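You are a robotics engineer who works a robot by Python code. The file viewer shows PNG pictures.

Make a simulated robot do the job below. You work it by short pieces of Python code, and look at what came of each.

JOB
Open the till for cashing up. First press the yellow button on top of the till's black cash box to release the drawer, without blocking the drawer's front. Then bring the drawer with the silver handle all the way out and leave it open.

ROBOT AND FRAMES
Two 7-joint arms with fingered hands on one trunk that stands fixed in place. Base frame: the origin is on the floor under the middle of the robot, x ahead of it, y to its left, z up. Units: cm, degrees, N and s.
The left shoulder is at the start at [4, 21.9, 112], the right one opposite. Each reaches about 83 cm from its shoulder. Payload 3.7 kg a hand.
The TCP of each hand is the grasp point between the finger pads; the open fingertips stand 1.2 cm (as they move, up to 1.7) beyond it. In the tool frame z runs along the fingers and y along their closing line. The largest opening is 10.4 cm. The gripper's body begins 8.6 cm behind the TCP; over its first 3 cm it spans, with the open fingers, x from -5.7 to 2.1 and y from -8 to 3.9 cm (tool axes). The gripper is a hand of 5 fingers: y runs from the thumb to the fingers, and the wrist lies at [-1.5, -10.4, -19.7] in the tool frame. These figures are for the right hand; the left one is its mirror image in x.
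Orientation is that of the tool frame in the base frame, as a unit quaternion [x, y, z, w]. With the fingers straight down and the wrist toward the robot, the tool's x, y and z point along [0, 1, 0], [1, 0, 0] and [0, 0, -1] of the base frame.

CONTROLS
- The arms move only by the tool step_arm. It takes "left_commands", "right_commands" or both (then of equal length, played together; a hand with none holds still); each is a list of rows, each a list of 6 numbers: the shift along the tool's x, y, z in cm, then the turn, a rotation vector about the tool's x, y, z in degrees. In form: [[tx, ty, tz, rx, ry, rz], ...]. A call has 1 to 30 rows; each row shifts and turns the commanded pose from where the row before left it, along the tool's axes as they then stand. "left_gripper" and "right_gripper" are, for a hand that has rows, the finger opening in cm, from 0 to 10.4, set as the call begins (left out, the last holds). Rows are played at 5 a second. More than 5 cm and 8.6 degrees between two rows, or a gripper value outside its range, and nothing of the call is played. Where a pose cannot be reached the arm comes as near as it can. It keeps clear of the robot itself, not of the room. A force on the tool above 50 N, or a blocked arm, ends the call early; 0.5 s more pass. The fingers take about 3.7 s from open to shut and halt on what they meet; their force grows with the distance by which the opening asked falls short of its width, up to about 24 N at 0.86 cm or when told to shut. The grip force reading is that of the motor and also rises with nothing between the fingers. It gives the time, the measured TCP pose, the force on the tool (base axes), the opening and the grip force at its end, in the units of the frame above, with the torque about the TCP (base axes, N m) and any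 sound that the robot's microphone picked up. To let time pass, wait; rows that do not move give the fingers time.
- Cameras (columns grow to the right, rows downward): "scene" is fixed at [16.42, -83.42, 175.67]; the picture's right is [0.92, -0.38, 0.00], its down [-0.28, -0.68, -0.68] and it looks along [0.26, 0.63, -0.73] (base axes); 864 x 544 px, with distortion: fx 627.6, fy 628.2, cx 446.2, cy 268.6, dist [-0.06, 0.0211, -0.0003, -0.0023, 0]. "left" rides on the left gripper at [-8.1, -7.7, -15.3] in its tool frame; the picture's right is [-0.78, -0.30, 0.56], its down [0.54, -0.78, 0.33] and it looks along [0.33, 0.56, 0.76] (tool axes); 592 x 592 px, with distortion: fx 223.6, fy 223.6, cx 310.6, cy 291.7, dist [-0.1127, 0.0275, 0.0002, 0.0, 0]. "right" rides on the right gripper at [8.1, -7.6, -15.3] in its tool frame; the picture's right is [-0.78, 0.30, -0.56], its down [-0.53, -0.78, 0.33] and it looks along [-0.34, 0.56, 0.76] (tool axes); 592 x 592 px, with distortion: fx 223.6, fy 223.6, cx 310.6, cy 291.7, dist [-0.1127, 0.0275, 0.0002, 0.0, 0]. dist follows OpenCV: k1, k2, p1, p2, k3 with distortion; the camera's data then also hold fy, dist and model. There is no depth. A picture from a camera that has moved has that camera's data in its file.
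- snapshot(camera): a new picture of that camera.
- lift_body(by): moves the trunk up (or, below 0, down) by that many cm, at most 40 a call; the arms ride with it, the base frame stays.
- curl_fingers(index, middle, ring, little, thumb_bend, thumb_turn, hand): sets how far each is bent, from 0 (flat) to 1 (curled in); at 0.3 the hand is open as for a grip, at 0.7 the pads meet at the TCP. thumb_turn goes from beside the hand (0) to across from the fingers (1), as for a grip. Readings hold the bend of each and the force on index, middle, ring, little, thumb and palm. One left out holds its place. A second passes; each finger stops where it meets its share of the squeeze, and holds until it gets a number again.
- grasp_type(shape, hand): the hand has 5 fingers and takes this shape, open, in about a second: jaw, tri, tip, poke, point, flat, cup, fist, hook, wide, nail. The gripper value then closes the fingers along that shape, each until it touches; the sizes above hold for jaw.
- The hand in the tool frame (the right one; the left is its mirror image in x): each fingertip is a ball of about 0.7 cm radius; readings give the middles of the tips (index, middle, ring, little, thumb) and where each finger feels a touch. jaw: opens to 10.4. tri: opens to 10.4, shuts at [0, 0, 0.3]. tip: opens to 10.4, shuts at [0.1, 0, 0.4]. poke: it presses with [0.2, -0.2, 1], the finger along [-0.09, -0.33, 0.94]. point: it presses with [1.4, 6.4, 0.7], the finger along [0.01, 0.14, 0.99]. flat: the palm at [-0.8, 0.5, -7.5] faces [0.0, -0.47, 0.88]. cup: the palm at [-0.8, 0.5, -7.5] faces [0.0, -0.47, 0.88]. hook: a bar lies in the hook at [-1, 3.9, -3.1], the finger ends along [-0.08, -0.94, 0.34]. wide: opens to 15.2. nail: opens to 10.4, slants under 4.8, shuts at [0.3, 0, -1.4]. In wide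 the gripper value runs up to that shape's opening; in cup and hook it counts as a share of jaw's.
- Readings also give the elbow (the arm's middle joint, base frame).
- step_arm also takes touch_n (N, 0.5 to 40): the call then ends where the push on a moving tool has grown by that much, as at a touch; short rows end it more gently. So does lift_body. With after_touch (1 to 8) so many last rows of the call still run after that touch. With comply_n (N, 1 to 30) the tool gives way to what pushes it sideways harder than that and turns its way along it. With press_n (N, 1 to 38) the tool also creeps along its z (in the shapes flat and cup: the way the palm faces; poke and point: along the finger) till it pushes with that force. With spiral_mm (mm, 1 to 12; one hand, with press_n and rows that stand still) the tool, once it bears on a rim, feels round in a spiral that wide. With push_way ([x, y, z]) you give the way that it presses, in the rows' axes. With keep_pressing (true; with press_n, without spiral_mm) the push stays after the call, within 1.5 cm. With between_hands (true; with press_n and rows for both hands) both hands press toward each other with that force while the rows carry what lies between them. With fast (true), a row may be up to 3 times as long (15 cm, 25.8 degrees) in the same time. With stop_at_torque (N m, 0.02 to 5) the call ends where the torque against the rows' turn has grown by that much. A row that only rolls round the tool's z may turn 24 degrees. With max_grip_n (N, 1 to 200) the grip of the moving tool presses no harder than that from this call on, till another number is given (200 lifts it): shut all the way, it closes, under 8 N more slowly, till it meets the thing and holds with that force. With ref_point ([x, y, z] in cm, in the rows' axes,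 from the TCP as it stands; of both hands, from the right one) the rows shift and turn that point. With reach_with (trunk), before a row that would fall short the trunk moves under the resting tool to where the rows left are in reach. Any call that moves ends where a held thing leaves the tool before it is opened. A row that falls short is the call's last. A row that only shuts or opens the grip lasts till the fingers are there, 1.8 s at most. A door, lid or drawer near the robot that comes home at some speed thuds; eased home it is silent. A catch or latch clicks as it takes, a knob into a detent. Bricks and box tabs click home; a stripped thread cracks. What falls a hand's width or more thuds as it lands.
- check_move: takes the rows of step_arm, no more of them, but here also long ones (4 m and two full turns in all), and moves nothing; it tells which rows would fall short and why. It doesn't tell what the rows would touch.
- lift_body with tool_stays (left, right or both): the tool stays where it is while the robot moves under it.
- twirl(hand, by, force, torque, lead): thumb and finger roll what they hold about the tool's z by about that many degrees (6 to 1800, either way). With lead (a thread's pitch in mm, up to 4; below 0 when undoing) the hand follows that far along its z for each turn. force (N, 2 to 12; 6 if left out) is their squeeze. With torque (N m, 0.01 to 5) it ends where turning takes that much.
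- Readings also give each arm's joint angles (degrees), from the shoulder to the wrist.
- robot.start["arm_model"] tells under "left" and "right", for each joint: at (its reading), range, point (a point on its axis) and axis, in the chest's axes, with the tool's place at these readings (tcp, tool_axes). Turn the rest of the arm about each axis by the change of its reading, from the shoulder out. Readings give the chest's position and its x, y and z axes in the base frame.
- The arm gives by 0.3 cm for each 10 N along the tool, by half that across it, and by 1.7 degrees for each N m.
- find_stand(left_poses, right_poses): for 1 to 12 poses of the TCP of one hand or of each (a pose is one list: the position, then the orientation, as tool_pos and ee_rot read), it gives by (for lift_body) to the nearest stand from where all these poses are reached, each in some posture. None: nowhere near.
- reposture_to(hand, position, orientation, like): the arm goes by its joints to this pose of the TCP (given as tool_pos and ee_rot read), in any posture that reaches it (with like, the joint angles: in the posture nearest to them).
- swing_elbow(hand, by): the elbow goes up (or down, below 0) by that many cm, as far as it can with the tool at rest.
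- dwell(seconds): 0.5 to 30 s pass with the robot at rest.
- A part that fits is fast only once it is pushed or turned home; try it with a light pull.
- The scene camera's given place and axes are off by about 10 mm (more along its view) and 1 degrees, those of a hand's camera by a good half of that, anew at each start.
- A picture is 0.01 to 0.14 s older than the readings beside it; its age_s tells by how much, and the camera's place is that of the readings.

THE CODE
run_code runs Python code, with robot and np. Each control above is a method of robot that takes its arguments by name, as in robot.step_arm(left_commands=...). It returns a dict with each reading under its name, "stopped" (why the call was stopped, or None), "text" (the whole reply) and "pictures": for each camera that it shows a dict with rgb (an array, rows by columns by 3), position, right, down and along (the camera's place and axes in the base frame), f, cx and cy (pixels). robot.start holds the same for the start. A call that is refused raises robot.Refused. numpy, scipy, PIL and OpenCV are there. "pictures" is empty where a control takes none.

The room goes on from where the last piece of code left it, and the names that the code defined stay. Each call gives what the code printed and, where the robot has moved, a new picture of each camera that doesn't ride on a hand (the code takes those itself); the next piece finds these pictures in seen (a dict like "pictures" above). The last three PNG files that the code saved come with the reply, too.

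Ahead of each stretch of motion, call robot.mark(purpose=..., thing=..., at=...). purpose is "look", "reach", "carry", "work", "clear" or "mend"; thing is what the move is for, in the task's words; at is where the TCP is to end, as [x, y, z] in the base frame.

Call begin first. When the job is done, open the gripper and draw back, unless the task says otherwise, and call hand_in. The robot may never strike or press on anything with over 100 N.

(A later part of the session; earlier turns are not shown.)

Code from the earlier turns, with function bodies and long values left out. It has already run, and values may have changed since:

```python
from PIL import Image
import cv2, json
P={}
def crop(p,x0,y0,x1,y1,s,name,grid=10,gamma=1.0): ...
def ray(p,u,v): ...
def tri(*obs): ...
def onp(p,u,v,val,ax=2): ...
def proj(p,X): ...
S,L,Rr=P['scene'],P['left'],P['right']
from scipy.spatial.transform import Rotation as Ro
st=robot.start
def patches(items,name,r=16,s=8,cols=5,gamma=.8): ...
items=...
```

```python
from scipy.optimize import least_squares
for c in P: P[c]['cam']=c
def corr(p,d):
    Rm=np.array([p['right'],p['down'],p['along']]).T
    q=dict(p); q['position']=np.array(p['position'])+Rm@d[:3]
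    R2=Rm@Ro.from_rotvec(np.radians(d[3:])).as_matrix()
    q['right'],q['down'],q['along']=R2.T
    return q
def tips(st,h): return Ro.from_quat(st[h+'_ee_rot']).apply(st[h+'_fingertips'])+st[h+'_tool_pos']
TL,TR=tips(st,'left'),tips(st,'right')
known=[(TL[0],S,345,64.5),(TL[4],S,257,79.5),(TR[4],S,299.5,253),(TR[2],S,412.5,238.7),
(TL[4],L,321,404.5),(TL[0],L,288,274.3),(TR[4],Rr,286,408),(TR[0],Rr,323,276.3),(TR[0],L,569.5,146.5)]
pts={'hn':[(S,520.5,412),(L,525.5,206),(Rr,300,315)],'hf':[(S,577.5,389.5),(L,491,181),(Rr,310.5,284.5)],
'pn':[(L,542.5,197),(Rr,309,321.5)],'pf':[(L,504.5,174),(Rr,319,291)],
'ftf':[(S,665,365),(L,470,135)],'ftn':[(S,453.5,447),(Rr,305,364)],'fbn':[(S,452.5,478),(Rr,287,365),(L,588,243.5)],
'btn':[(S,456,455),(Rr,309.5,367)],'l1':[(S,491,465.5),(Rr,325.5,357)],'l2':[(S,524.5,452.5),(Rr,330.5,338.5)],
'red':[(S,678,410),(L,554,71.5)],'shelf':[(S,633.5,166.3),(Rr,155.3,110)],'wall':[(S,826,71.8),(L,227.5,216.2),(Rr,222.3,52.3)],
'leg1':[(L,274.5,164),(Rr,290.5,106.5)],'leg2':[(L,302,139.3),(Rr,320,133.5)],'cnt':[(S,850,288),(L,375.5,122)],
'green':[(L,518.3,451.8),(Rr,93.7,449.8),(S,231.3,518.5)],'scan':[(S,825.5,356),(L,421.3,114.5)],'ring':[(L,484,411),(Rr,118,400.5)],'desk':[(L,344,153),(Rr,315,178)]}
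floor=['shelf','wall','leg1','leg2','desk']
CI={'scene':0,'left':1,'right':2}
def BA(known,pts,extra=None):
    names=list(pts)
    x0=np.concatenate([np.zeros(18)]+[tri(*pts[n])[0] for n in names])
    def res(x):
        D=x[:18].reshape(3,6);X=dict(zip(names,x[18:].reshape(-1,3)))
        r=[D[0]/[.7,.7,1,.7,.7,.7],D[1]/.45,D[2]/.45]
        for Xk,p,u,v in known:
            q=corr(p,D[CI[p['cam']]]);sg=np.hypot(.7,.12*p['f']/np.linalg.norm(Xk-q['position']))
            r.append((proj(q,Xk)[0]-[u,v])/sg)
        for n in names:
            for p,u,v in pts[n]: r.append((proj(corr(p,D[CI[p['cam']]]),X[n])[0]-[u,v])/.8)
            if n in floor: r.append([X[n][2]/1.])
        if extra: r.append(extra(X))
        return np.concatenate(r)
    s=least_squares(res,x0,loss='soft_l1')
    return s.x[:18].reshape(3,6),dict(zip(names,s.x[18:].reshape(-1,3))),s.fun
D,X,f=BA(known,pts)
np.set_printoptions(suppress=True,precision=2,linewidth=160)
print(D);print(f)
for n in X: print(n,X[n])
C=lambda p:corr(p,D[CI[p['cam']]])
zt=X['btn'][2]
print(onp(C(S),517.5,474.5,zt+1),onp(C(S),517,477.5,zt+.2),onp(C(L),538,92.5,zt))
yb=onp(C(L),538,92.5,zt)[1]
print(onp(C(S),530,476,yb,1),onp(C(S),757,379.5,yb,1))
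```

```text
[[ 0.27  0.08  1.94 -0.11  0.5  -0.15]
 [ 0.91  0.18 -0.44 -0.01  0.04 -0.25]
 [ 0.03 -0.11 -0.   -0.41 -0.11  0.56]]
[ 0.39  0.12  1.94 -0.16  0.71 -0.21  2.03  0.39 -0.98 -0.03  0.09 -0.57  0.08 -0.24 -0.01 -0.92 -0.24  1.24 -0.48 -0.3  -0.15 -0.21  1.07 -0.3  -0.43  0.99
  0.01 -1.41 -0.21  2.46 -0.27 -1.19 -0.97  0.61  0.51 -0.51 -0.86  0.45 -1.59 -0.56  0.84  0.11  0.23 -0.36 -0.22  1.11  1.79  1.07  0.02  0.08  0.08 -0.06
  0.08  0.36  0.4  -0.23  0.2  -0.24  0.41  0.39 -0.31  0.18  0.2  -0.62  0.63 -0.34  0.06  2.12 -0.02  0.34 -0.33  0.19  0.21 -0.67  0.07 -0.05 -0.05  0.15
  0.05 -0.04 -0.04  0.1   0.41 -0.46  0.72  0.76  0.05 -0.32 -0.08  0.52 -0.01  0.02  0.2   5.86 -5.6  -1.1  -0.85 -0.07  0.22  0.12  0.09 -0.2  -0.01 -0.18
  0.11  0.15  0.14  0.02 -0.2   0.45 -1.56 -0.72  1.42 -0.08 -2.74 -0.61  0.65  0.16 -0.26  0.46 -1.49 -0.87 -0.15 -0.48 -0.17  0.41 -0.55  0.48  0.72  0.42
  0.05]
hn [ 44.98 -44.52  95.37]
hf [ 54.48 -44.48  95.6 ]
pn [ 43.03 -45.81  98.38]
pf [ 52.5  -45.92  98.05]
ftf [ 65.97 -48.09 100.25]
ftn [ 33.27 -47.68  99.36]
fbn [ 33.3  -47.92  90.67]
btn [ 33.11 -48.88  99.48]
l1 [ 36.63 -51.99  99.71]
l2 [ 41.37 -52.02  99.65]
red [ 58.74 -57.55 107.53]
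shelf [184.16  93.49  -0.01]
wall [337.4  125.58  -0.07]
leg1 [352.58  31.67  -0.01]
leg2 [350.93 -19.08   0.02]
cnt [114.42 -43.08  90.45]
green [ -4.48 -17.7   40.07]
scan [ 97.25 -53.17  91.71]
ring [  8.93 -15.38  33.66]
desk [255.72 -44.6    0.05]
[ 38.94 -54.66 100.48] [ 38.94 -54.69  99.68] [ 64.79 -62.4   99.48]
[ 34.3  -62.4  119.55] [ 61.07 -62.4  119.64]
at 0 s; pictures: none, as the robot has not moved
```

```python
AM=robot.start['arm_model']
def fk(h,q,ch=np.array([-.03,-.18,111.9])):
    m=AM[h];Rm=np.eye(3);t=np.zeros(3);ps=[]
    for i in range(7):
        p=np.array(m['point'][i]);a=np.array(m['axis'][i]);ps.append(Rm@p+t+ch)
        Ri=Ro.from_rotvec(a*np.radians(q[i]-m['at'][i])).as_matrix()
        t=Rm@(p-Ri@p)+t;Rm=Rm@Ri
    return Rm@np.array(m['tcp'])+t+ch,Ro.from_matrix(Rm@np.array(m['tool_axes']).T),np.array(ps)
def ik(h,pos,R,q0,w=.003,ch=np.array([-.03,-.18,111.9])):
    rg=np.array(AM[h]['range'])
    def f(q):
        p,r,_=fk(h,q,ch);return np.concatenate([p-pos,np.degrees((r*R.inv()).as_rotvec())*.5,w*(q-q0)])
    s=least_squares(f,np.clip(q0,rg[:,0]+2.01,rg[:,1]-2.01),bounds=(rg[:,0]+2,rg[:,1]-2))
    return s.x,np.linalg.norm(s.fun[:6])
R0=Ro.from_quat([.7071068,.7071068,0,0])
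def ori(yaw,tilt,roll=0): # tilt>0: tool z leans toward tool y's heading
    return Ro.from_euler('z',yaw,degrees=True)*Ro.from_euler('y',-tilt,degrees=True)*Ro.from_euler('x',roll,degrees=True)*R0
def rows_from(p0,Ra,poses):
    rows=[];p=np.array(p0,float);R=Ra
    for pn,Rn in poses:
        rows.append([float(v) for v in np.concatenate([R.inv().apply(pn-p),np.degrees((R.inv()*Rn).as_rotvec())])]);p=np.array(pn,float);R=Rn
    return rows
def bez(ctrl,Ra,Rb,n,ease=True):
    from math import comb
    ctrl=np.array(ctrl,float);k=len(ctrl)-1;out=[];rv=(Ra.inv()*Rb).as_rotvec()
    for i in range(1,n+1):
        s=i/n
        if ease: s=.5*s+.5*(3*s*s-2*s**3)
        out.append((sum(comb(k,j)*s**j*(1-s)**(k-j)*ctrl[j] for j in range(k+1)),Ra*Ro.from_rotvec(rv*s)))
    return out
def cur(r,h): return np.array(r[h+'_tool_pos']),Ro.from_quat(r[h+'_ee_rot'])
B=np.array([38.7,-54.7,100.7]);PT=np.array([1.4,6.4,.7])
p0,Ra=cur(st,'right')
for yaw,tilt in [(-30,0),(-45,0),(-60,0),(-60,10),(-75,5),(-90,5)]:
    Rb=ori(yaw,tilt);p1=B-Rb.apply(PT)
    poses=bez([p0,p1+[0,2,15],p1],Ra,Rb,16)
    q=np.array(st['right_joint angles'])
    for pp,rr in poses: q,e=ik('right',pp,rr,q)
    print(yaw,tilt,p1,q,round(e,2),fk('right',q)[2][3],robot.check_move(right_commands=rows_from(p0,Ra,poses))['text'])
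qb=q
for tilt in (10,20,30,45):
    q=qb.copy();Rb=ori(-90,tilt)
    for y in (-44,-38,-32,-26,-20,-14):
        q,e=ik('right',np.array([50.5,y,95.4]),Rb,q);print(tilt,y,q,round(e,2),fk('right',q)[2][3])
```

```text
-30 0 [ 32.46 -52.71 101.4 ] [  60.18  116.79  -52.73  120.09  -98.01   63.52 -136.7 ] 0.0 [ -6.57 -50.91 119.5 ] every row is in reach
right fingertips at the last pose, as now bent (base frame): [[37.9, -55.0, 101.2], [37.1, -56.5, 101.1], [36.3, -58.0, 101.5], [35.3, -59.2, 103.4], [27.4, -49.6, 101.3]]
-45 0 [ 33.18 -51.16 101.4 ] [  50.31  113.51  -42.38  123.98 -105.54   73.53 -113.18] 0.0 [ -3.84 -51.5  120.48] every row is in reach
right fingertips at the last pose, as now bent (base frame): [[37.8, -54.7, 101.2], [36.7, -56.0, 101.1], [35.5, -57.2, 101.5], [34.3, -58.1, 103.4], [29.1, -46.9, 101.3]]
-60 0 [ 34.29 -49.86 101.4 ] [  32.64  109.02  -24.37  124.15 -108.27   85.94  -93.45] 0.0 [  0.38 -52.13 121.08] every row is in reach
right fingertips at the last pose, as now bent (base frame): [[37.8, -54.5, 101.2], [36.4, -55.4, 101.1], [34.9, -56.2, 101.5], [33.5, -56.8, 103.4], [31.4, -44.6, 101.3]]
-60 10 [ 34.28 -49.84 100.28] [  37.52  107.14  -32.36  132.3  -122.63   88.31  -85.44] 0.0 [  0.27 -52.5  119.68] every row is in reach
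right fingertips at the last pose, as now bent (base frame): [[37.7, -54.4, 101.0], [36.3, -55.4, 101.0], [34.8, -56.1, 101.4], [33.3, -56.4, 103.2], [31.5, -44.7, 99.1]]
-75 5 [ 35.68 -48.85 100.84] [   2.06  116.24   -2.11  124.13 -107.85   89.31  -69.18] 0.0 [  5.5  -50.35 126.06] every row is in reach
right fingertips at the last pose, as now bent (base frame): [[37.8, -54.2, 101.1], [36.2, -54.7, 101.0], [34.6, -55.1, 101.4], [33.0, -55.2, 103.3], [34.2, -43.1, 100.2]]
-90 5 [ 37.3  -48.26 100.84] [-13.82 130.49   4.14 116.28 -94.71  85.5  -54.48] 0.0 [ 10.89 -45.89 131.66] every row is in reach
right fingertips at the last pose, as now bent (base frame): [[38.0, -53.9, 101.1], [36.3, -54.1, 101.0], [34.6, -54.0, 101.4], [33.1, -53.7, 103.3], [37.4, -42.3, 100.2]]
10 -44 [-49.55 145.    24.81  90.61 -93.3   83.46 -50.37] 0.0 [ 25.33 -39.37 127.8 ]
10 -38 [-55.95 145.    39.05  92.6  -95.88  94.59 -44.81] 0.0 [ 27.01 -39.03 125.68]
10 -32 [-64.   145.    54.64  94.45 -99.18 105.54 -39.85] 0.84 [ 28.71 -38.73 122.77]
10 -26 [-64.   145.    59.59 100.11 -97.07 107.   -34.55] 4.26 [ 28.7  -38.66 122.92]
10 -20 [-64.   145.    63.71 104.43 -94.74 106.8  -30.29] 8.04 [ 28.68 -38.6  123.05]
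10 -14 [-64.   145.    67.1  107.74 -92.5  105.27 -26.86] 12.06 [ 28.65 -38.56 123.16]
20 -44 [ -55.5   145.     31.13   91.79 -103.05   93.91  -45.17] 0.0 [ 26.88 -39.22 125.65]
20 -38 [ -64.    145.     47.57   92.8  -106.44  106.83  -41.92] 0.03 [ 28.71 -38.86 122.56]
20 -32 [ -64.    145.     53.48   98.97 -104.39  110.37  -37.12] 3.13 [ 28.71 -38.75 122.74]
20 -26 [ -64.    145.     58.56  103.77 -101.83  111.98  -33.1 ] 6.69 [ 28.7  -38.67 122.89]
20 -20 [-64.   145.    62.88 107.47 -99.19 111.99 -29.75] 10.58 [ 28.68 -38.61 123.03]
20 -14 [-64.   145.    66.49 110.32 -96.69 110.69 -26.98] 14.7 [ 28.66 -38.57 123.14]
30 -44 [ -62.64  145.     37.47   91.82 -112.64  104.86  -42.34] 0.0 [ 28.44 -39.07 122.86]
30 -38 [ -64.    145.     45.78   97.41 -111.81  111.56  -38.96] 2.26 [ 28.71 -38.9  122.51]
30 -32 [ -64.    145.     50.74  102.23 -109.62  113.    -35.76] 5.56 [ 28.72 -38.8  122.65]
30 -26 [ -64.    145.     55.15  106.16 -107.18  113.    -32.91] 9.31 [ 28.71 -38.73 122.79]
30 -20 [ -64.    145.     59.61  109.54 -104.52  113.    -30.32] 13.25 [ 28.7  -38.66 122.92]
30 -14 [ -64.    145.     64.    112.35 -101.78  113.    -28.04] 17.35 [ 28.67 -38.6  123.06]
45 -44 [ -64.    145.     35.36   97.19 -121.49  113.    -38.52] 2.97 [ 28.67 -39.12 122.23]
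45 -38 [ -64.    145.     39.83  100.9  -120.09  113.    -37.37] 6.23 [ 28.7  -39.02 122.34]
45 -32 [ -64.    145.     44.44  104.56 -118.33  113.    -36.05] 9.96 [ 28.71 -38.92 122.47]
45 -26 [ -64.    145.     49.12  108.05 -116.24  113.    -34.62] 13.79 [ 28.72 -38.83 122.6 ]
45 -20 [ -64.    145.     53.79  111.24 -113.91  113.    -33.17] 17.7 [ 28.71 -38.75 122.74]
45 -14 [ -64.    145.     58.38  114.05 -111.42  113.    -31.77] 21.71 [ 28.7  -38.67 122.89]
at 0 s; pictures: scene
```

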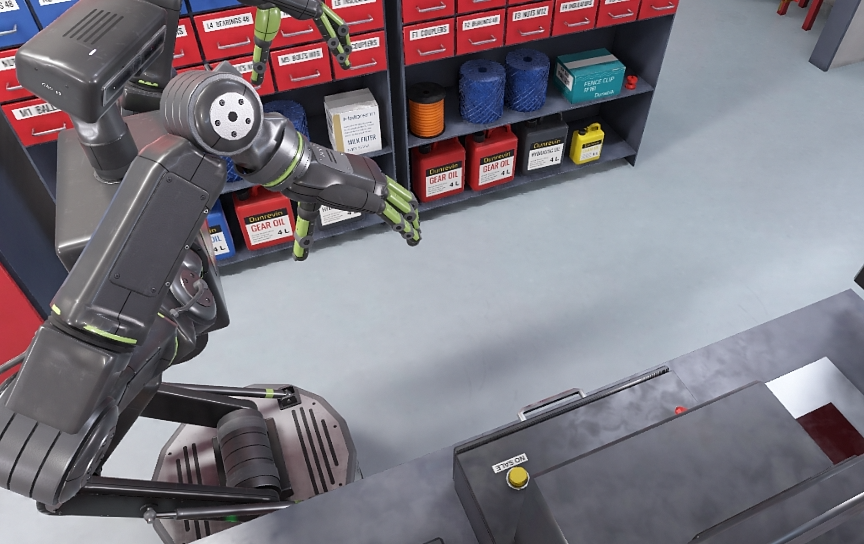

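```python
Rb=ori(-60,-4)
p1=B+[-.3,2.5,6.5]-Rb.apply(PT)
robot.mark(purpose='reach',thing='yellow button',at=[float(v) for v in B-Rb.apply(PT)])
r=robot.grasp_type(shape='point',hand='right')
p0,Ra=cur(r,'right')
poses=bez([p0,p1+[-1,4,8],p1],Ra,Rb,12)
r=robot.step_arm(right_commands=rows_from(p0,Ra,poses))
print(r['text'])
def snaps(cs=('scene','left','right')):
    o={}
    for c in cs:
        o[c]=robot.snapshot(camera=c)['pictures'][c];o[c]['cam']=c
    return o
P1=snaps();r1=r
crop(P1['right'],0,0,592,592,2,'a.png',grid=20,gamma=.8)
crop(P1['scene'],400,330,640,544,5,'b.png')
crop(P1['left'],430,0,592,270,5,'c.png',gamma=.7)
T=tips(r,'right');print(T,proj(C(P1['scene']),T),proj(C(P1['right']),T),proj(C(P1['right']),B))
```

```text
t: 5.1
left_tool_pos: [28.92, -5.16, 131.48]
left_ee_rot: [0.707, 0.707, 0.001, -0.001]
left_wrist_force: [-0.1, 0.0, 0.3]
left_torque: [0.0, -0.01, 0.02]
left_finger_gap: 10.35
left_grasp_force: 0.0
left_shape: jaw
left_bend: [0.3, 0.3, 0.3, 0.3, 0.3, 0.97]
left_finger forces: [0.0, 0.0, 0.0, 0.1, 0.0, 0.1]
left_fingertips: [[-0.54, 5.79, 0.27], [1.03, 5.83, 0.4], [2.83, 5.98, -0.02], [4.25, 5.69, -1.87], [-0.02, -5.92, 0.22]]
left_joint angles: [154.5, 7.3, -82.9, 81.1, -64.0, 103.7, -101.4]
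left_elbow: [17.36, 24.14, 140.69]
right_tool_pos: [34.22, -47.31, 108.52]
right_ee_rot: [0.965, 0.259, -0.01, -0.034]
right_wrist_force: [-0.2, 0.7, -0.9]
right_torque: [0.03, 0.02, -0.02]
right_finger_gap: 0.03
right_grasp_force: 0.0
right_shape: point
right_bend: [0.28, 1.0, 1.0, 1.0, 0.99, 0.87]
right_finger forces: [0.0, 0.0, 0.0, 0.0, 0.1, 0.0]
right_fingertips: [[1.42, 6.31, 0.06], [-0.96, -0.73, -5.65], [-2.45, -1.07, -6.26], [-3.7, -1.01, -6.63], [1.79, 3.07, -2.69]]
right_joint angles: [19.3, 119.0, -3.5, 118.3, -90.5, 87.8, -97.0]
right_elbow: [0.71, -49.64, 127.13]
right joints allow a turn about the tool's z of: [310.0, -60.0]
trunk travel left (down, up): [-35.7, 11.4]
chest position: [0.01, -0.21, 111.9]
chest axes: [[1.0, 0.0, -0.0001], [0.0, 1.0, 0.0021], [0.0001, -0.0021, 1.0]]
[[ 38.6  -52.04 108.01]
 [ 33.23 -47.5  114.21]
 [ 31.8  -47.99 114.84]
 [ 30.76 -48.69 115.21]
 [ 37.4  -49.23 110.98]] [[510.89 428.07]
 [454.59 383.59]
 [444.43 388.2 ]
 [438.08 394.63]
 [493.01 398.81]] [[319.88 267.21]
 [371.06 330.25]
 [392.89 343.37]
 [409.44 349.68]
 [325.81 279.72]] [[300.92 279.37]]
at 5 s; pictures: scene, a.png, b.png, c.png
```

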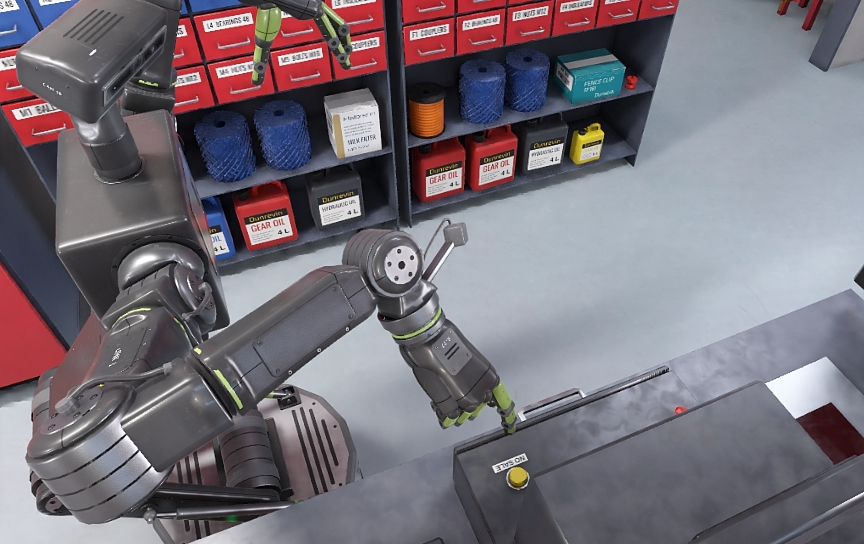

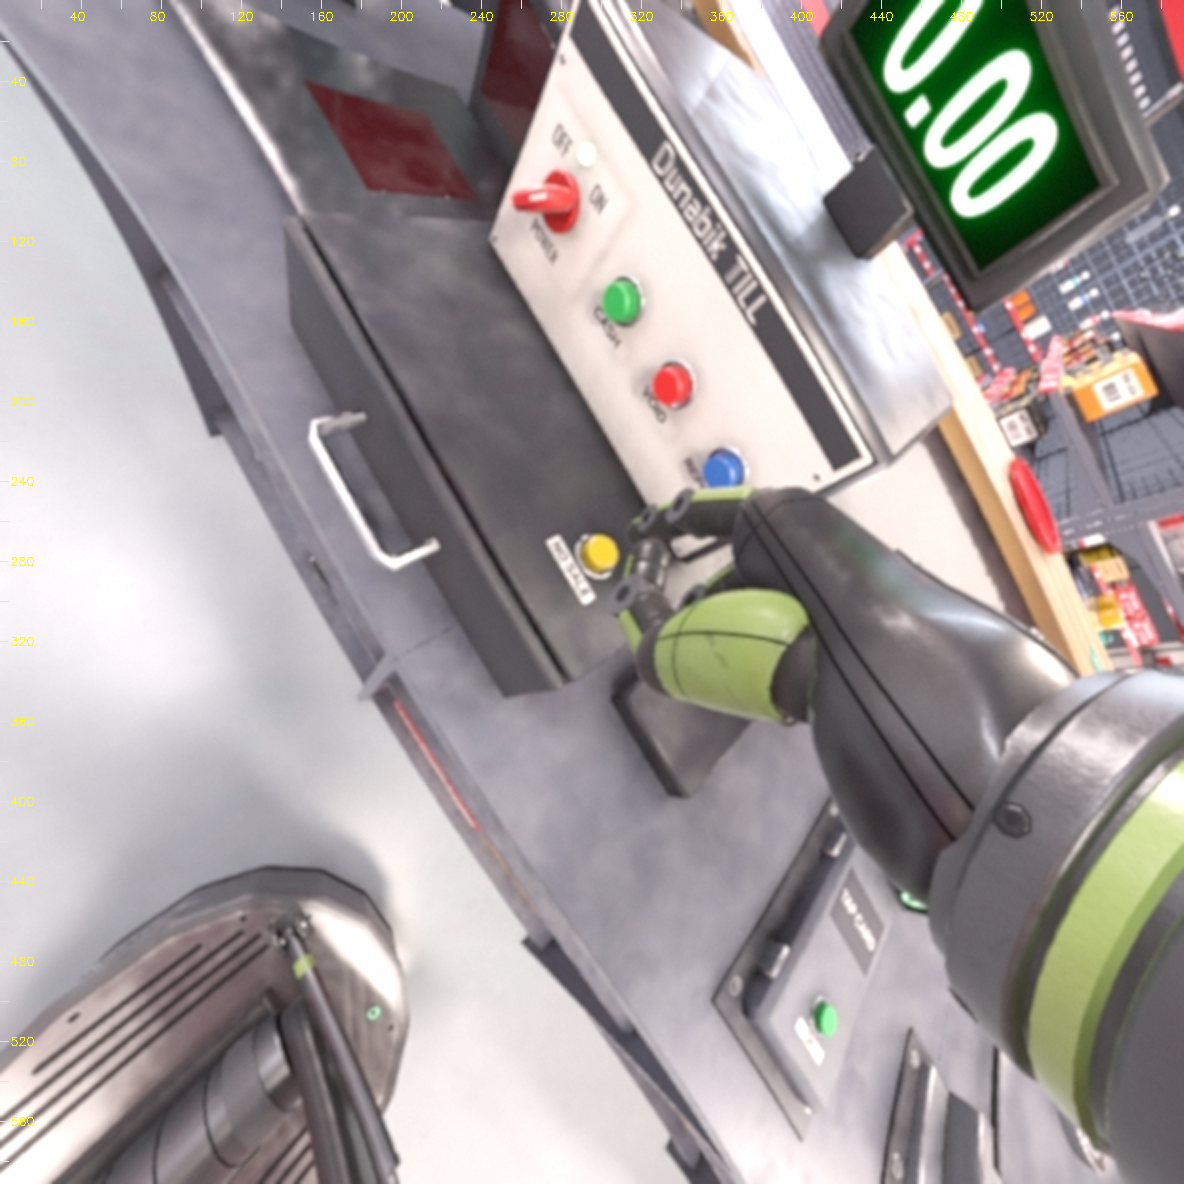

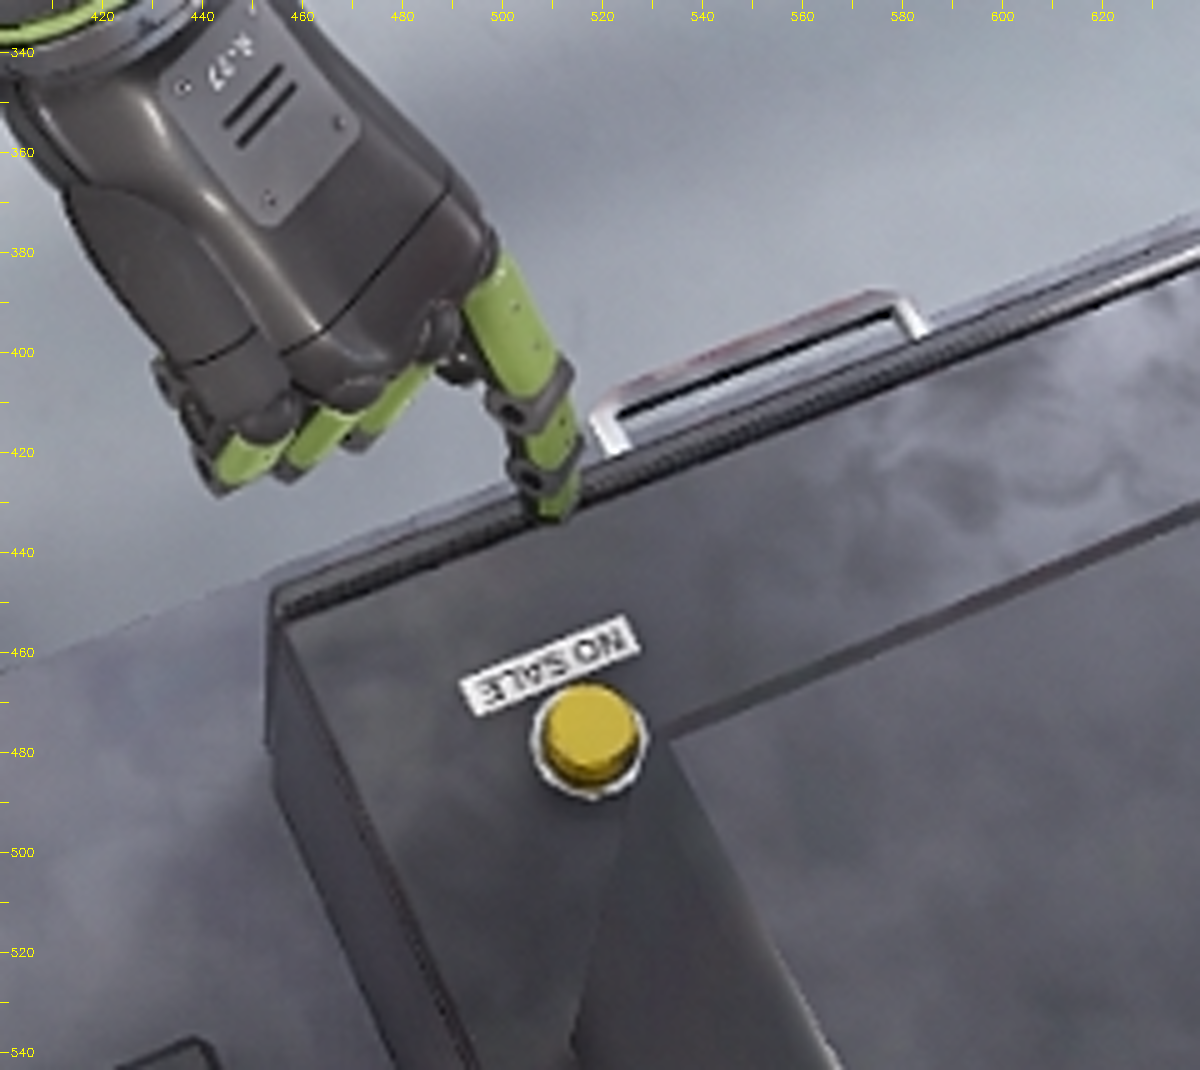

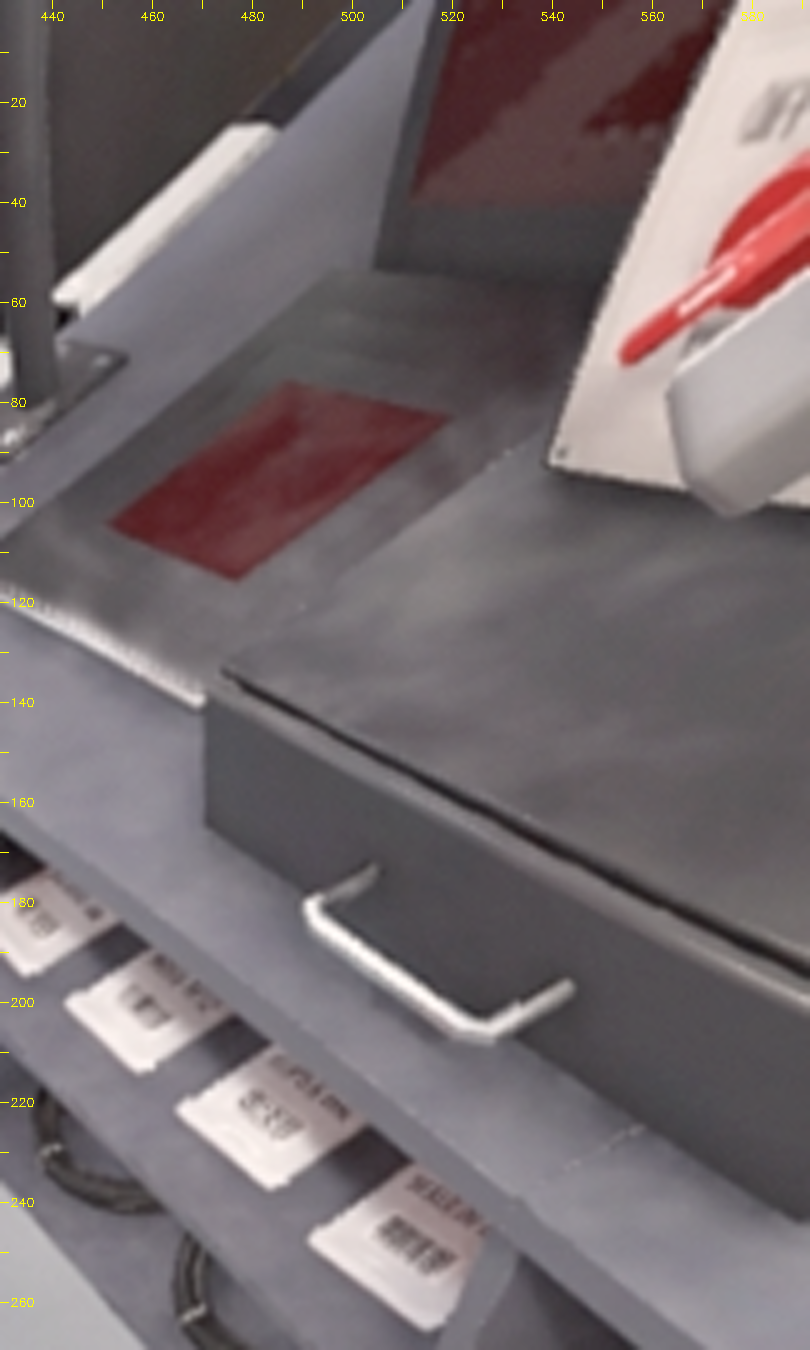

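```python
R1=P1['right'];S1=P1['scene']
items=[('btn',R1,300.5,275.5),('hn',R1,196,282),('hf',R1,157,212.5),('pn',R1,218.5,272.5),('pf',R1,182,208),
('l1',R1,291.5,302),('l2',R1,272.5,270),('fbn',R1,253,348),('ftf',R1,143,109),('boxn',R1,284,340),
('red',R1,260,100),('green',R1,187,506),('ring',R1,151.5,483),('plate',R1,244,119),('blue',R1,359,235),
('term',R1,440,232),('idx',R1,320,267),('Sbtn',S,517.5,474.5),('Sidx',S1,509.5,428),('ftn',R1,276,343)]
patches(items,'a.png')
```

```text
at 5 s; pictures: a.png
```

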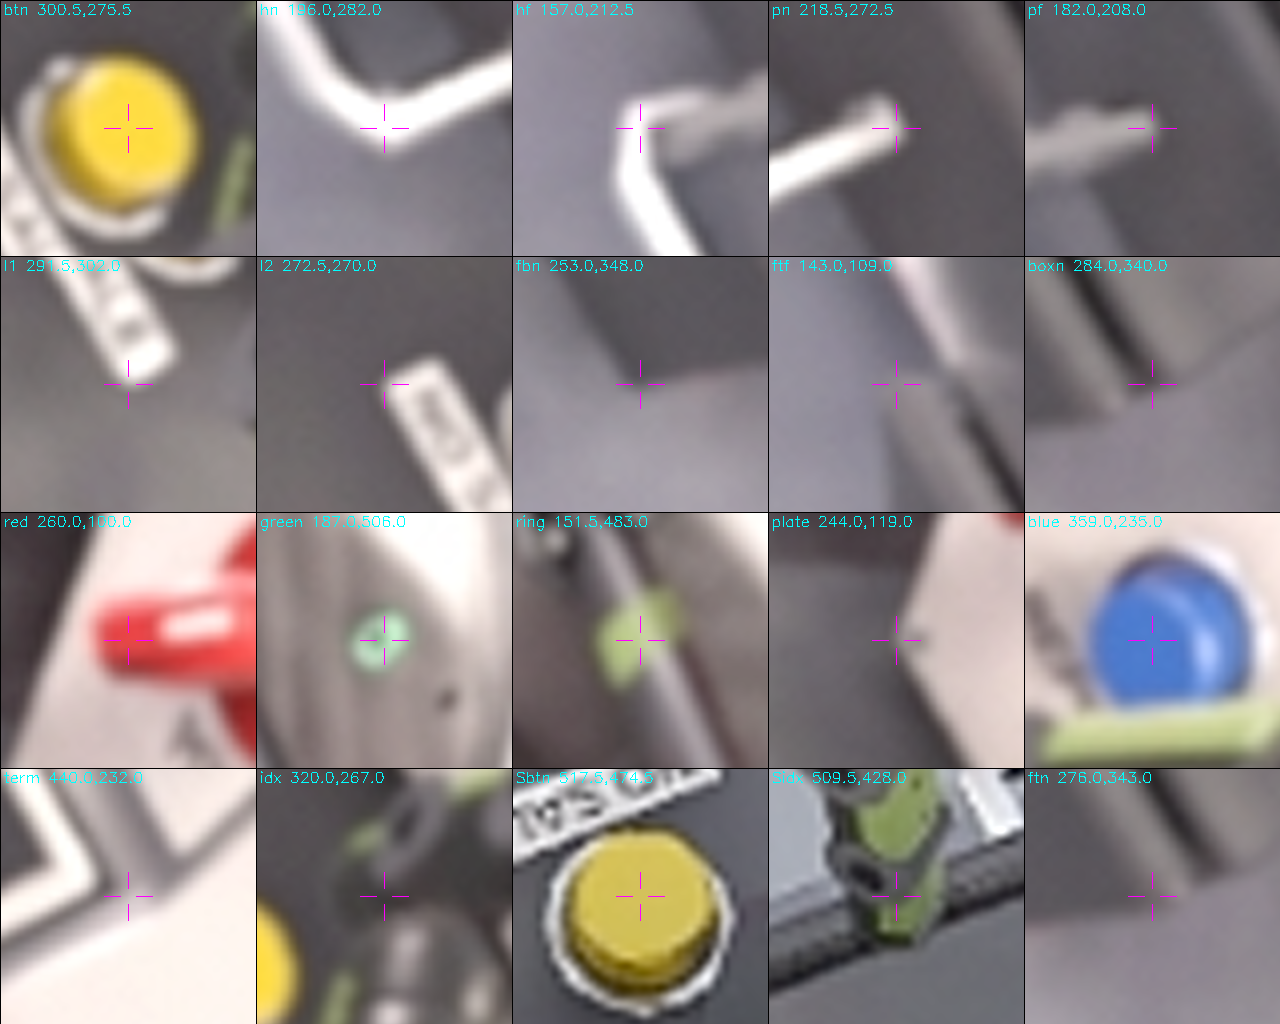

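```python
add={'hn':(196,282),'hf':(157.3,212.5),'pn':(217.5,272),'pf':(181,207.7),'l1':(291.5,302.5),'l2':(272.2,269.7),'fbn':(252.7,348.3),'ftf':(142,110.5),'btn':(285.5,340),'red':(259,100),'green':(186.5,506.2),'ring':(151.3,482.5),'ftn':(278,343)}
for k,v in add.items(): pts[k].append((R1,*v))
pts['button']=[(S,517.8,474.3),(R1,301,275.7)]
pts['plate']=[(L,538,92.5),(R1,244.3,119.3)]
pts['term']=[(S,531,476),(R1,439,231.5)]
pts['wall']=[(S,826,71.8),(L,232.3,210.8),(Rr,222.3,52.3)]
known+= [(T[0],S1,509.5,428.3),(T[0],R1,320,265.8)]
D,X,f=BA(known,pts)
print(D,np.abs(f).max())
for n in X: print(n,X[n])
print('blue',onp(C(R1),358,236,X['plate'][1]+1.2,1),onp(C(R1),362.5,234,X['plate'][1],1))
print(proj(C(S1),T[0]),proj(C(R1),T[0]))
```

```text
[[ 0.01 -0.48  1.68 -0.51  0.73 -0.4 ]
 [ 0.89  0.24 -0.35  0.03  0.07 -0.58]
 [ 0.01 -0.08  0.18 -0.43  0.19  0.37]] 20.285475448580783
hn [ 45.04 -44.68  95.39]
hf [ 54.87 -44.65  95.58]
pn [ 44.95 -47.77  95.32]
pf [ 54.92 -47.75  95.33]
ftf [ 66.5  -48.04  99.69]
ftn [ 33.42 -47.98  99.53]
fbn [ 33.51 -48.08  90.5 ]
btn [ 33.23 -49.08  99.52]
l1 [ 36.7  -52.25  99.92]
l2 [ 41.46 -52.29  99.89]
red [ 59.11 -57.57 107.71]
shelf [184.18  92.23  -0.22]
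wall [336.85 123.9    0.09]
leg1 [353.12  31.55  -0.05]
leg2 [352.34 -19.1   -0.04]
cnt [115.34 -43.12  90.24]
green [ -4.3  -18.74  39.53]
scan [ 98.01 -53.29  91.57]
ring [  8.98 -15.81  31.08]
desk [256.82 -44.82   0.  ]
button [ 39.01 -54.98 100.91]
plate [ 63.13 -60.25 101.6 ]
term [ 35.68 -61.08 115.78]
blue [ 39.46 -59.05 108.63] [ 39.45 -60.25 108.46]
[[509.42 427.92]] [[319.05 266.7 ]]
at 5 s; pictures: none, as the robot has not moved
```

```python
B=X['button'].copy()
p0,Ra=cur(r,'right');off=Rb.apply(r['right_fingertips'][0])
pB=B+[0,0,.7]-off
robot.mark(purpose='reach',thing='yellow button',at=[float(v) for v in pB+[0,0,1]])
poses=bez([p0,pB+[0,0,3.2],pB+[0,0,1]],Ra,Rb,5)
r=robot.step_arm(right_commands=rows_from(p0,Ra,poses))
T=tips(r,'right');print(r['stopped'],T[0],r['right_wrist_force'])
p0,Ra=cur(r,'right')
if r['stopped'] is None and np.linalg.norm(T[0][:2]-B[:2])<.35:
    robot.mark(purpose='work',thing='yellow button',at=[float(v) for v in pB+[0,0,-.5]])
    poses=[(pB+[0,0,z],Ra) for z in (.6,.3,.1,-.1,-.3,-.5,-.7,-.9,-1.1)]
    rows=rows_from(p0,Ra,poses)+[[float(v) for v in Ra.inv().apply([0,0,d])]+[0,0,0] for d in (.8,1.2)]
    r=robot.step_arm(right_commands=rows,touch_n=8,after_touch=2)
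    print(r['text'])
P2=snaps()
crop(P2['right'],0,0,592,592,2,'a.png',grid=20,gamma=.8)
crop(P2['left'],380,0,592,320,4,'c.png',gamma=.7)
```

```text
None [ 39.04 -54.87 102.4 ] [-0.2, -0.5, -0.3]
t: 9.5
left_tool_pos: [28.91, -5.16, 131.49]
left_ee_rot: [0.707, 0.707, 0.001, -0.001]
left_wrist_force: [0.5, -1.2, -0.2]
left_torque: [0.02, 0.0, 0.02]
left_finger_gap: 10.35
left_grasp_force: 0.0
left_shape: jaw
left_bend: [0.3, 0.3, 0.3, 0.3, 0.3, 0.97]
left_finger forces: [0.1, 0.0, 0.0, 0.0, 0.0, 0.1]
left_fingertips: [[-0.54, 5.79, 0.27], [1.03, 5.83, 0.4], [2.83, 5.98, -0.02], [4.25, 5.69, -1.87], [-0.02, -5.92, 0.22]]
left_joint angles: [154.4, 7.4, -82.9, 81.1, -64.0, 103.7, -101.4]
left_elbow: [17.36, 24.14, 140.69]
right_tool_pos: [34.56, -50.2, 103.07]
right_ee_rot: [0.966, 0.258, -0.007, -0.035]
right_wrist_force: [0.2, -0.1, -0.7]
right_torque: [0.02, -0.01, 0.0]
right_finger_gap: 0.03
right_grasp_force: 0.0
right_shape: point
right_bend: [0.29, 1.0, 1.0, 1.0, 0.99, 0.87]
right_finger forces: [0.0, 0.0, 0.0, 0.0, 0.1, 0.1]
right_fingertips: [[1.42, 6.31, 0.06], [-0.96, -0.73, -5.65], [-2.45, -1.07, -6.26], [-3.7, -1.01, -6.63], [1.79, 3.07, -2.69]]
right_joint angles: [24.8, 114.7, -17.5, 119.1, -98.9, 81.7, -97.1]
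right_elbow: [0.53, -50.82, 124.51]
right joints allow a turn about the tool's z of: [300.0, -50.0]
trunk travel left (down, up): [-35.7, 11.4]
chest position: [0.0, -0.22, 111.9]
chest axes: [[1.0, 0.0, 0.0], [0.0, 1.0, 0.0022], [0.0, -0.0022, 1.0]]
heard: click
at 10 s; pictures: scene, a.png, c.png
```

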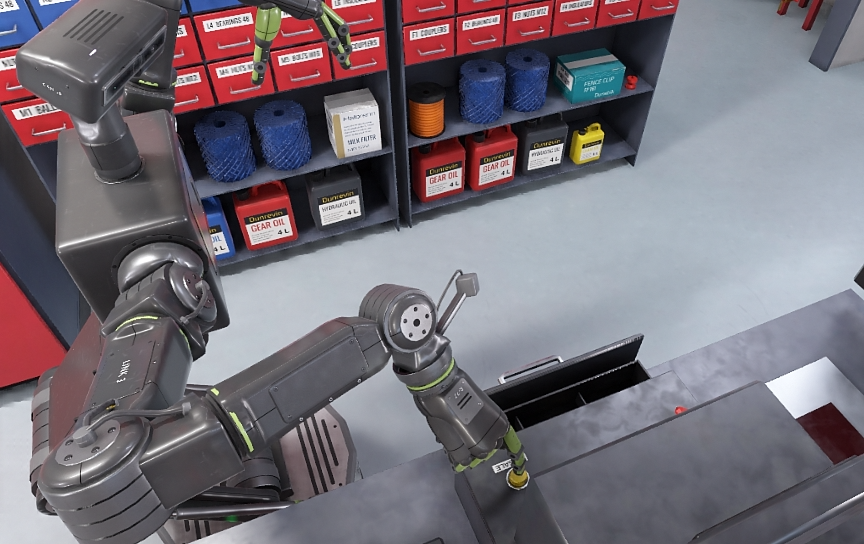

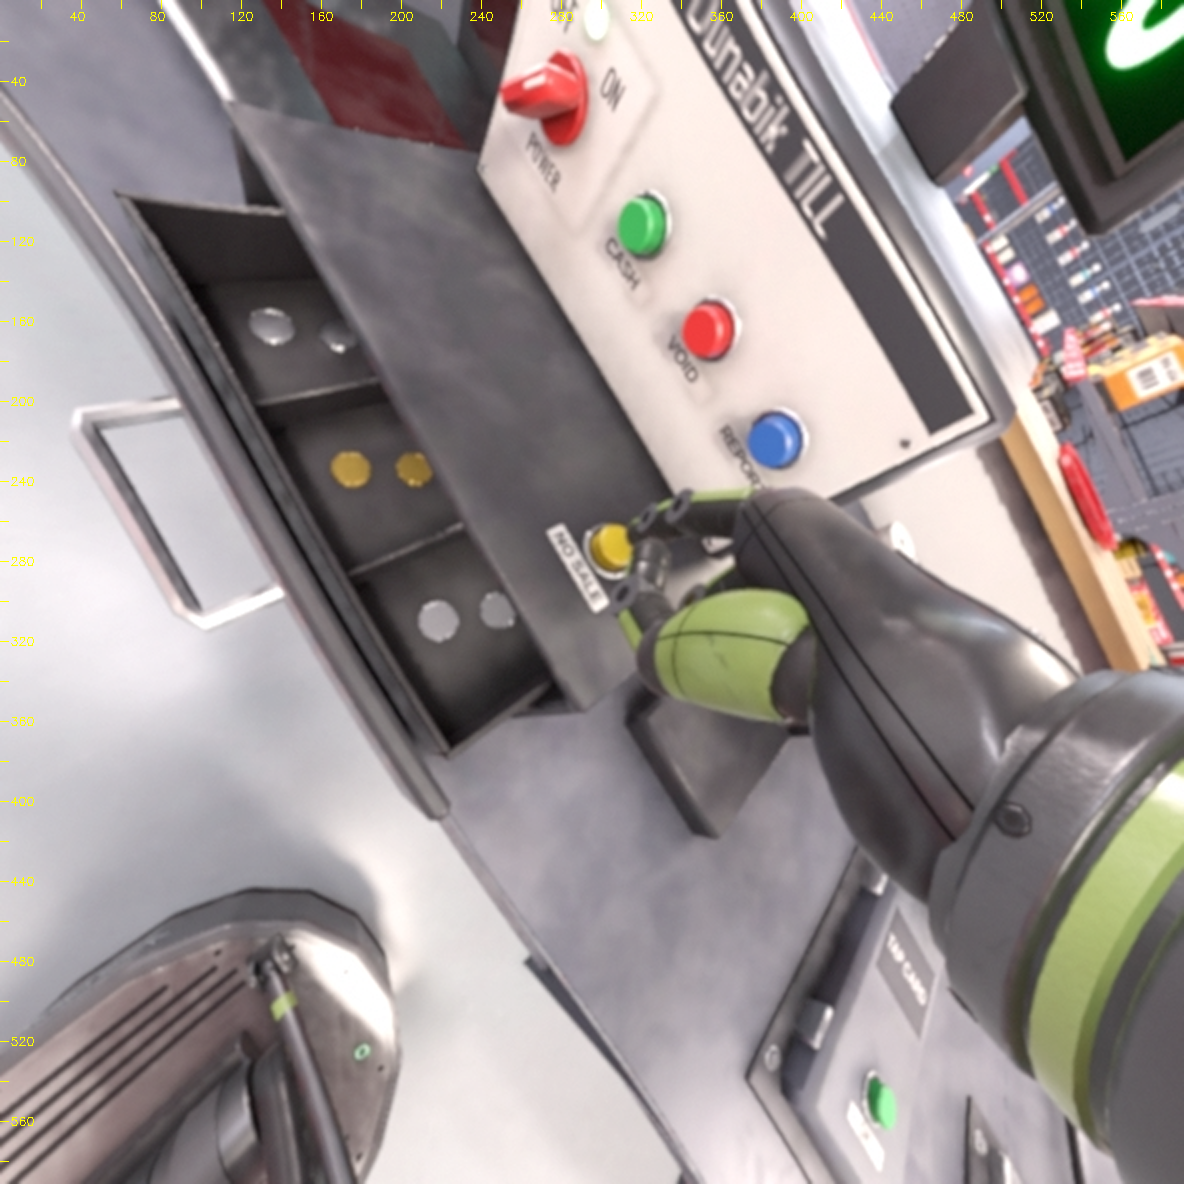

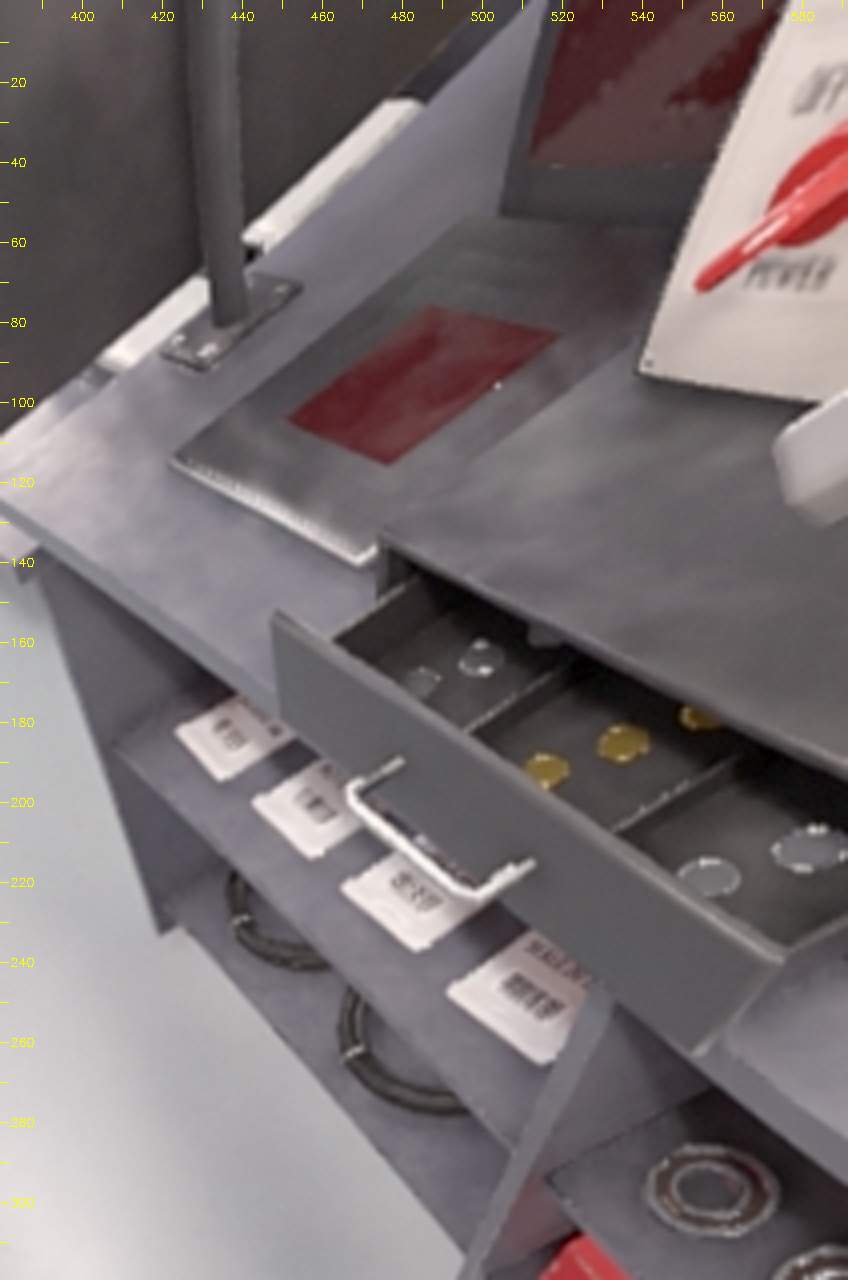

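```python
print(r['stopped'])
S2,L2,R2=[C(P2[c]) for c in ('scene','left','right')]
print(tri((S2,501,378),(L2,497.5,222.5),(R2,100,310)),tri((S2,556,357.5),(L2,467.3,196.5),(R2,41,208.5)))
print(tri((S2,639,334),(L2,448,153)),tri((L2,572,240),(R2,216,409)))
crop(P2['scene'],460,310,700,450,5,'a.png')
H=np.array([50,-37.7,95.4])
p0,Ra=cur(r,'left')
for yaw,tilt in [(-90,20),(-90,30),(-90,40),(-90,50),(-82,30),(-82,45)]:
    Rg=ori(yaw,tilt);pg=H+[-1.5,0,0]
    poses=bez([p0,pg+Rg.apply([0,0,-18]),pg],Ra,Rg,18)+[(pg+[0,d,0],Rg) for d in (5,10,15,20,25)]
    q=np.array(r['left_joint angles'])
    for i,(pp,rr) in enumerate(poses):
        q,e=ik('left',pp,rr,q)
        if i in (17,22): print(yaw,tilt,q,round(e,2),fk('left',q)[2][3])
    print(robot.check_move(left_commands=rows_from(p0,Ra,poses))['text'])
```

```text
None
(array([ 45.23, -38.45,  95.39]), [0.07, 0.13, 0.1]) (array([ 54.77, -38.48,  95.74]), [0.31, 0.33, 0.03])
(array([ 66.34, -41.85,  99.88]), [0.15, 0.15]) (array([ 33.46, -41.75,  99.43]), [0.09, 0.09])
-90 20 [  96.89  -20.09 -106.73   61.52  -89.98   15.4  -170.  ] 8.62 [ 32.99   9.24 114.85]
-90 20 [ 120.87   -0.89 -145.     79.65 -134.83  -36.39 -109.35] 0.01 [ 32.06  20.32 126.77]
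left hand would fall short: row 13, 14, 15, 16, 17, 18 (row 13: joint 7 at its end (1 is at the shoulder); short by 1.0 cm and 2.0 degrees; another posture of the arm reaches the last pose; with reach_with the robot looks for a place from which the rows are in reach)
left fingertips at the last pose, as now bent (base frame): [[48.0, -18.2, 97.3], [49.7, -18.3, 97.2], [51.4, -18.3, 97.6], [52.9, -17.3, 99.3], [48.6, -7.2, 93.3]]
-90 30 [  95.23  -18.21 -110.26   62.6   -89.98    2.93 -170.  ] 7.56 [ 33.49  10.24 113.93]
-90 30 [ 117.13    2.8  -145.     81.56 -121.94  -39.96 -125.26] 0.0 [ 33.    22.36 124.92]
left hand would fall short: row 14, 15, 16, 17, 18 (row 14: joint 7 at its end (1 is at the shoulder); short by 1.9 cm and 5.0 degrees; another posture of the arm reaches the last pose; with reach_with the robot looks for a place from which the rows are in reach)
left fingertips at the last pose, as now bent (base frame): [[48.0, -17.8, 98.2], [49.7, -18.0, 98.2], [51.4, -17.8, 98.6], [52.9, -16.6, 100.1], [48.6, -7.7, 92.4]]
-90 40 [  88.74  -21.   -111.52   42.03 -162.    -26.36  -99.81] 2.19 [ 32.93   8.83 110.56]
-90 40 [  95.08   19.5  -113.32   81.83 -162.    -29.77 -108.69] 0.0 [ 34.47  30.79 113.8 ]
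left hand would fall short: row 14, 15, 16, 17, 18 (row 14: joint 7 at its end (1 is at the shoulder); short by 0.9 cm and 2.0 degrees; another posture of the arm reaches the last pose; with reach_with the robot looks for a place from which the rows are in reach)
left fingertips at the last pose, as now bent (base frame): [[48.0, -17.3, 99.1], [49.7, -17.4, 99.0], [51.4, -17.3, 99.4], [52.9, -15.8, 100.7], [48.6, -8.3, 91.6]]
-90 50 [  80.3   -21.   -102.8    37.4  -162.    -30.84 -110.6 ] 1.44 [ 32.43   8.73 106.62]
-90 50 [  84.43   22.32 -103.85   80.43 -162.    -33.21 -116.03] 0.0 [ 33.89  32.18 108.49]
left hand would fall short: row 18 (row 18: joint 2, 5 at its end (1 is at the shoulder); short by 0.8 cm and 2.0 degrees; another posture of the arm reaches the last pose; with reach_with the robot looks for a place from which the rows are in reach)
left fingertips at the last pose, as now bent (base frame): [[48.0, -16.6, 99.8], [49.7, -16.8, 99.8], [51.4, -16.5, 100.2], [52.9, -14.9, 101.2], [48.6, -9.0, 90.9]]
-82 30 [  93.22  -19.62 -107.04   58.17  -89.98    7.5  -170.  ] 4.6 [ 33.23   9.48 112.98]
-82 30 [ 117.79    6.35 -141.15   89.02 -112.61  -28.74 -133.57] 0.0 [ 32.75  24.22 125.29]
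left hand would fall short: row 15, 16, 17, 18 (row 15: joint 7 at its end (1 is at the shoulder); short by 1.0 cm and 2.0 degrees; another posture of the arm reaches the last pose; with reach_with the robot looks for a place from which the rows are in reach)
left fingertips at the last pose, as now bent (base frame): [[48.8, -17.8, 98.2], [50.5, -17.7, 98.2], [52.1, -17.4, 98.6], [53.4, -16.0, 100.1], [47.9, -7.7, 92.4]]
-82 45 [  83.52  -21.   -104.38   43.11 -162.    -17.82 -106.56] 0.21 [ 32.68   8.75 108.17]
-82 45 [  86.48   24.95 -103.48   89.69 -162.    -17.52 -114.57] 0.0 [ 33.5   33.55 109.6 ]
every row is in reach
left fingertips at the last pose, as now bent (base frame): [[48.6, -17.0, 99.4], [50.3, -16.9, 99.4], [52.0, -16.5, 99.8], [53.3, -14.7, 100.9], [48.1, -8.7, 91.2]]
at 10 s; pictures: scene, a.png
```

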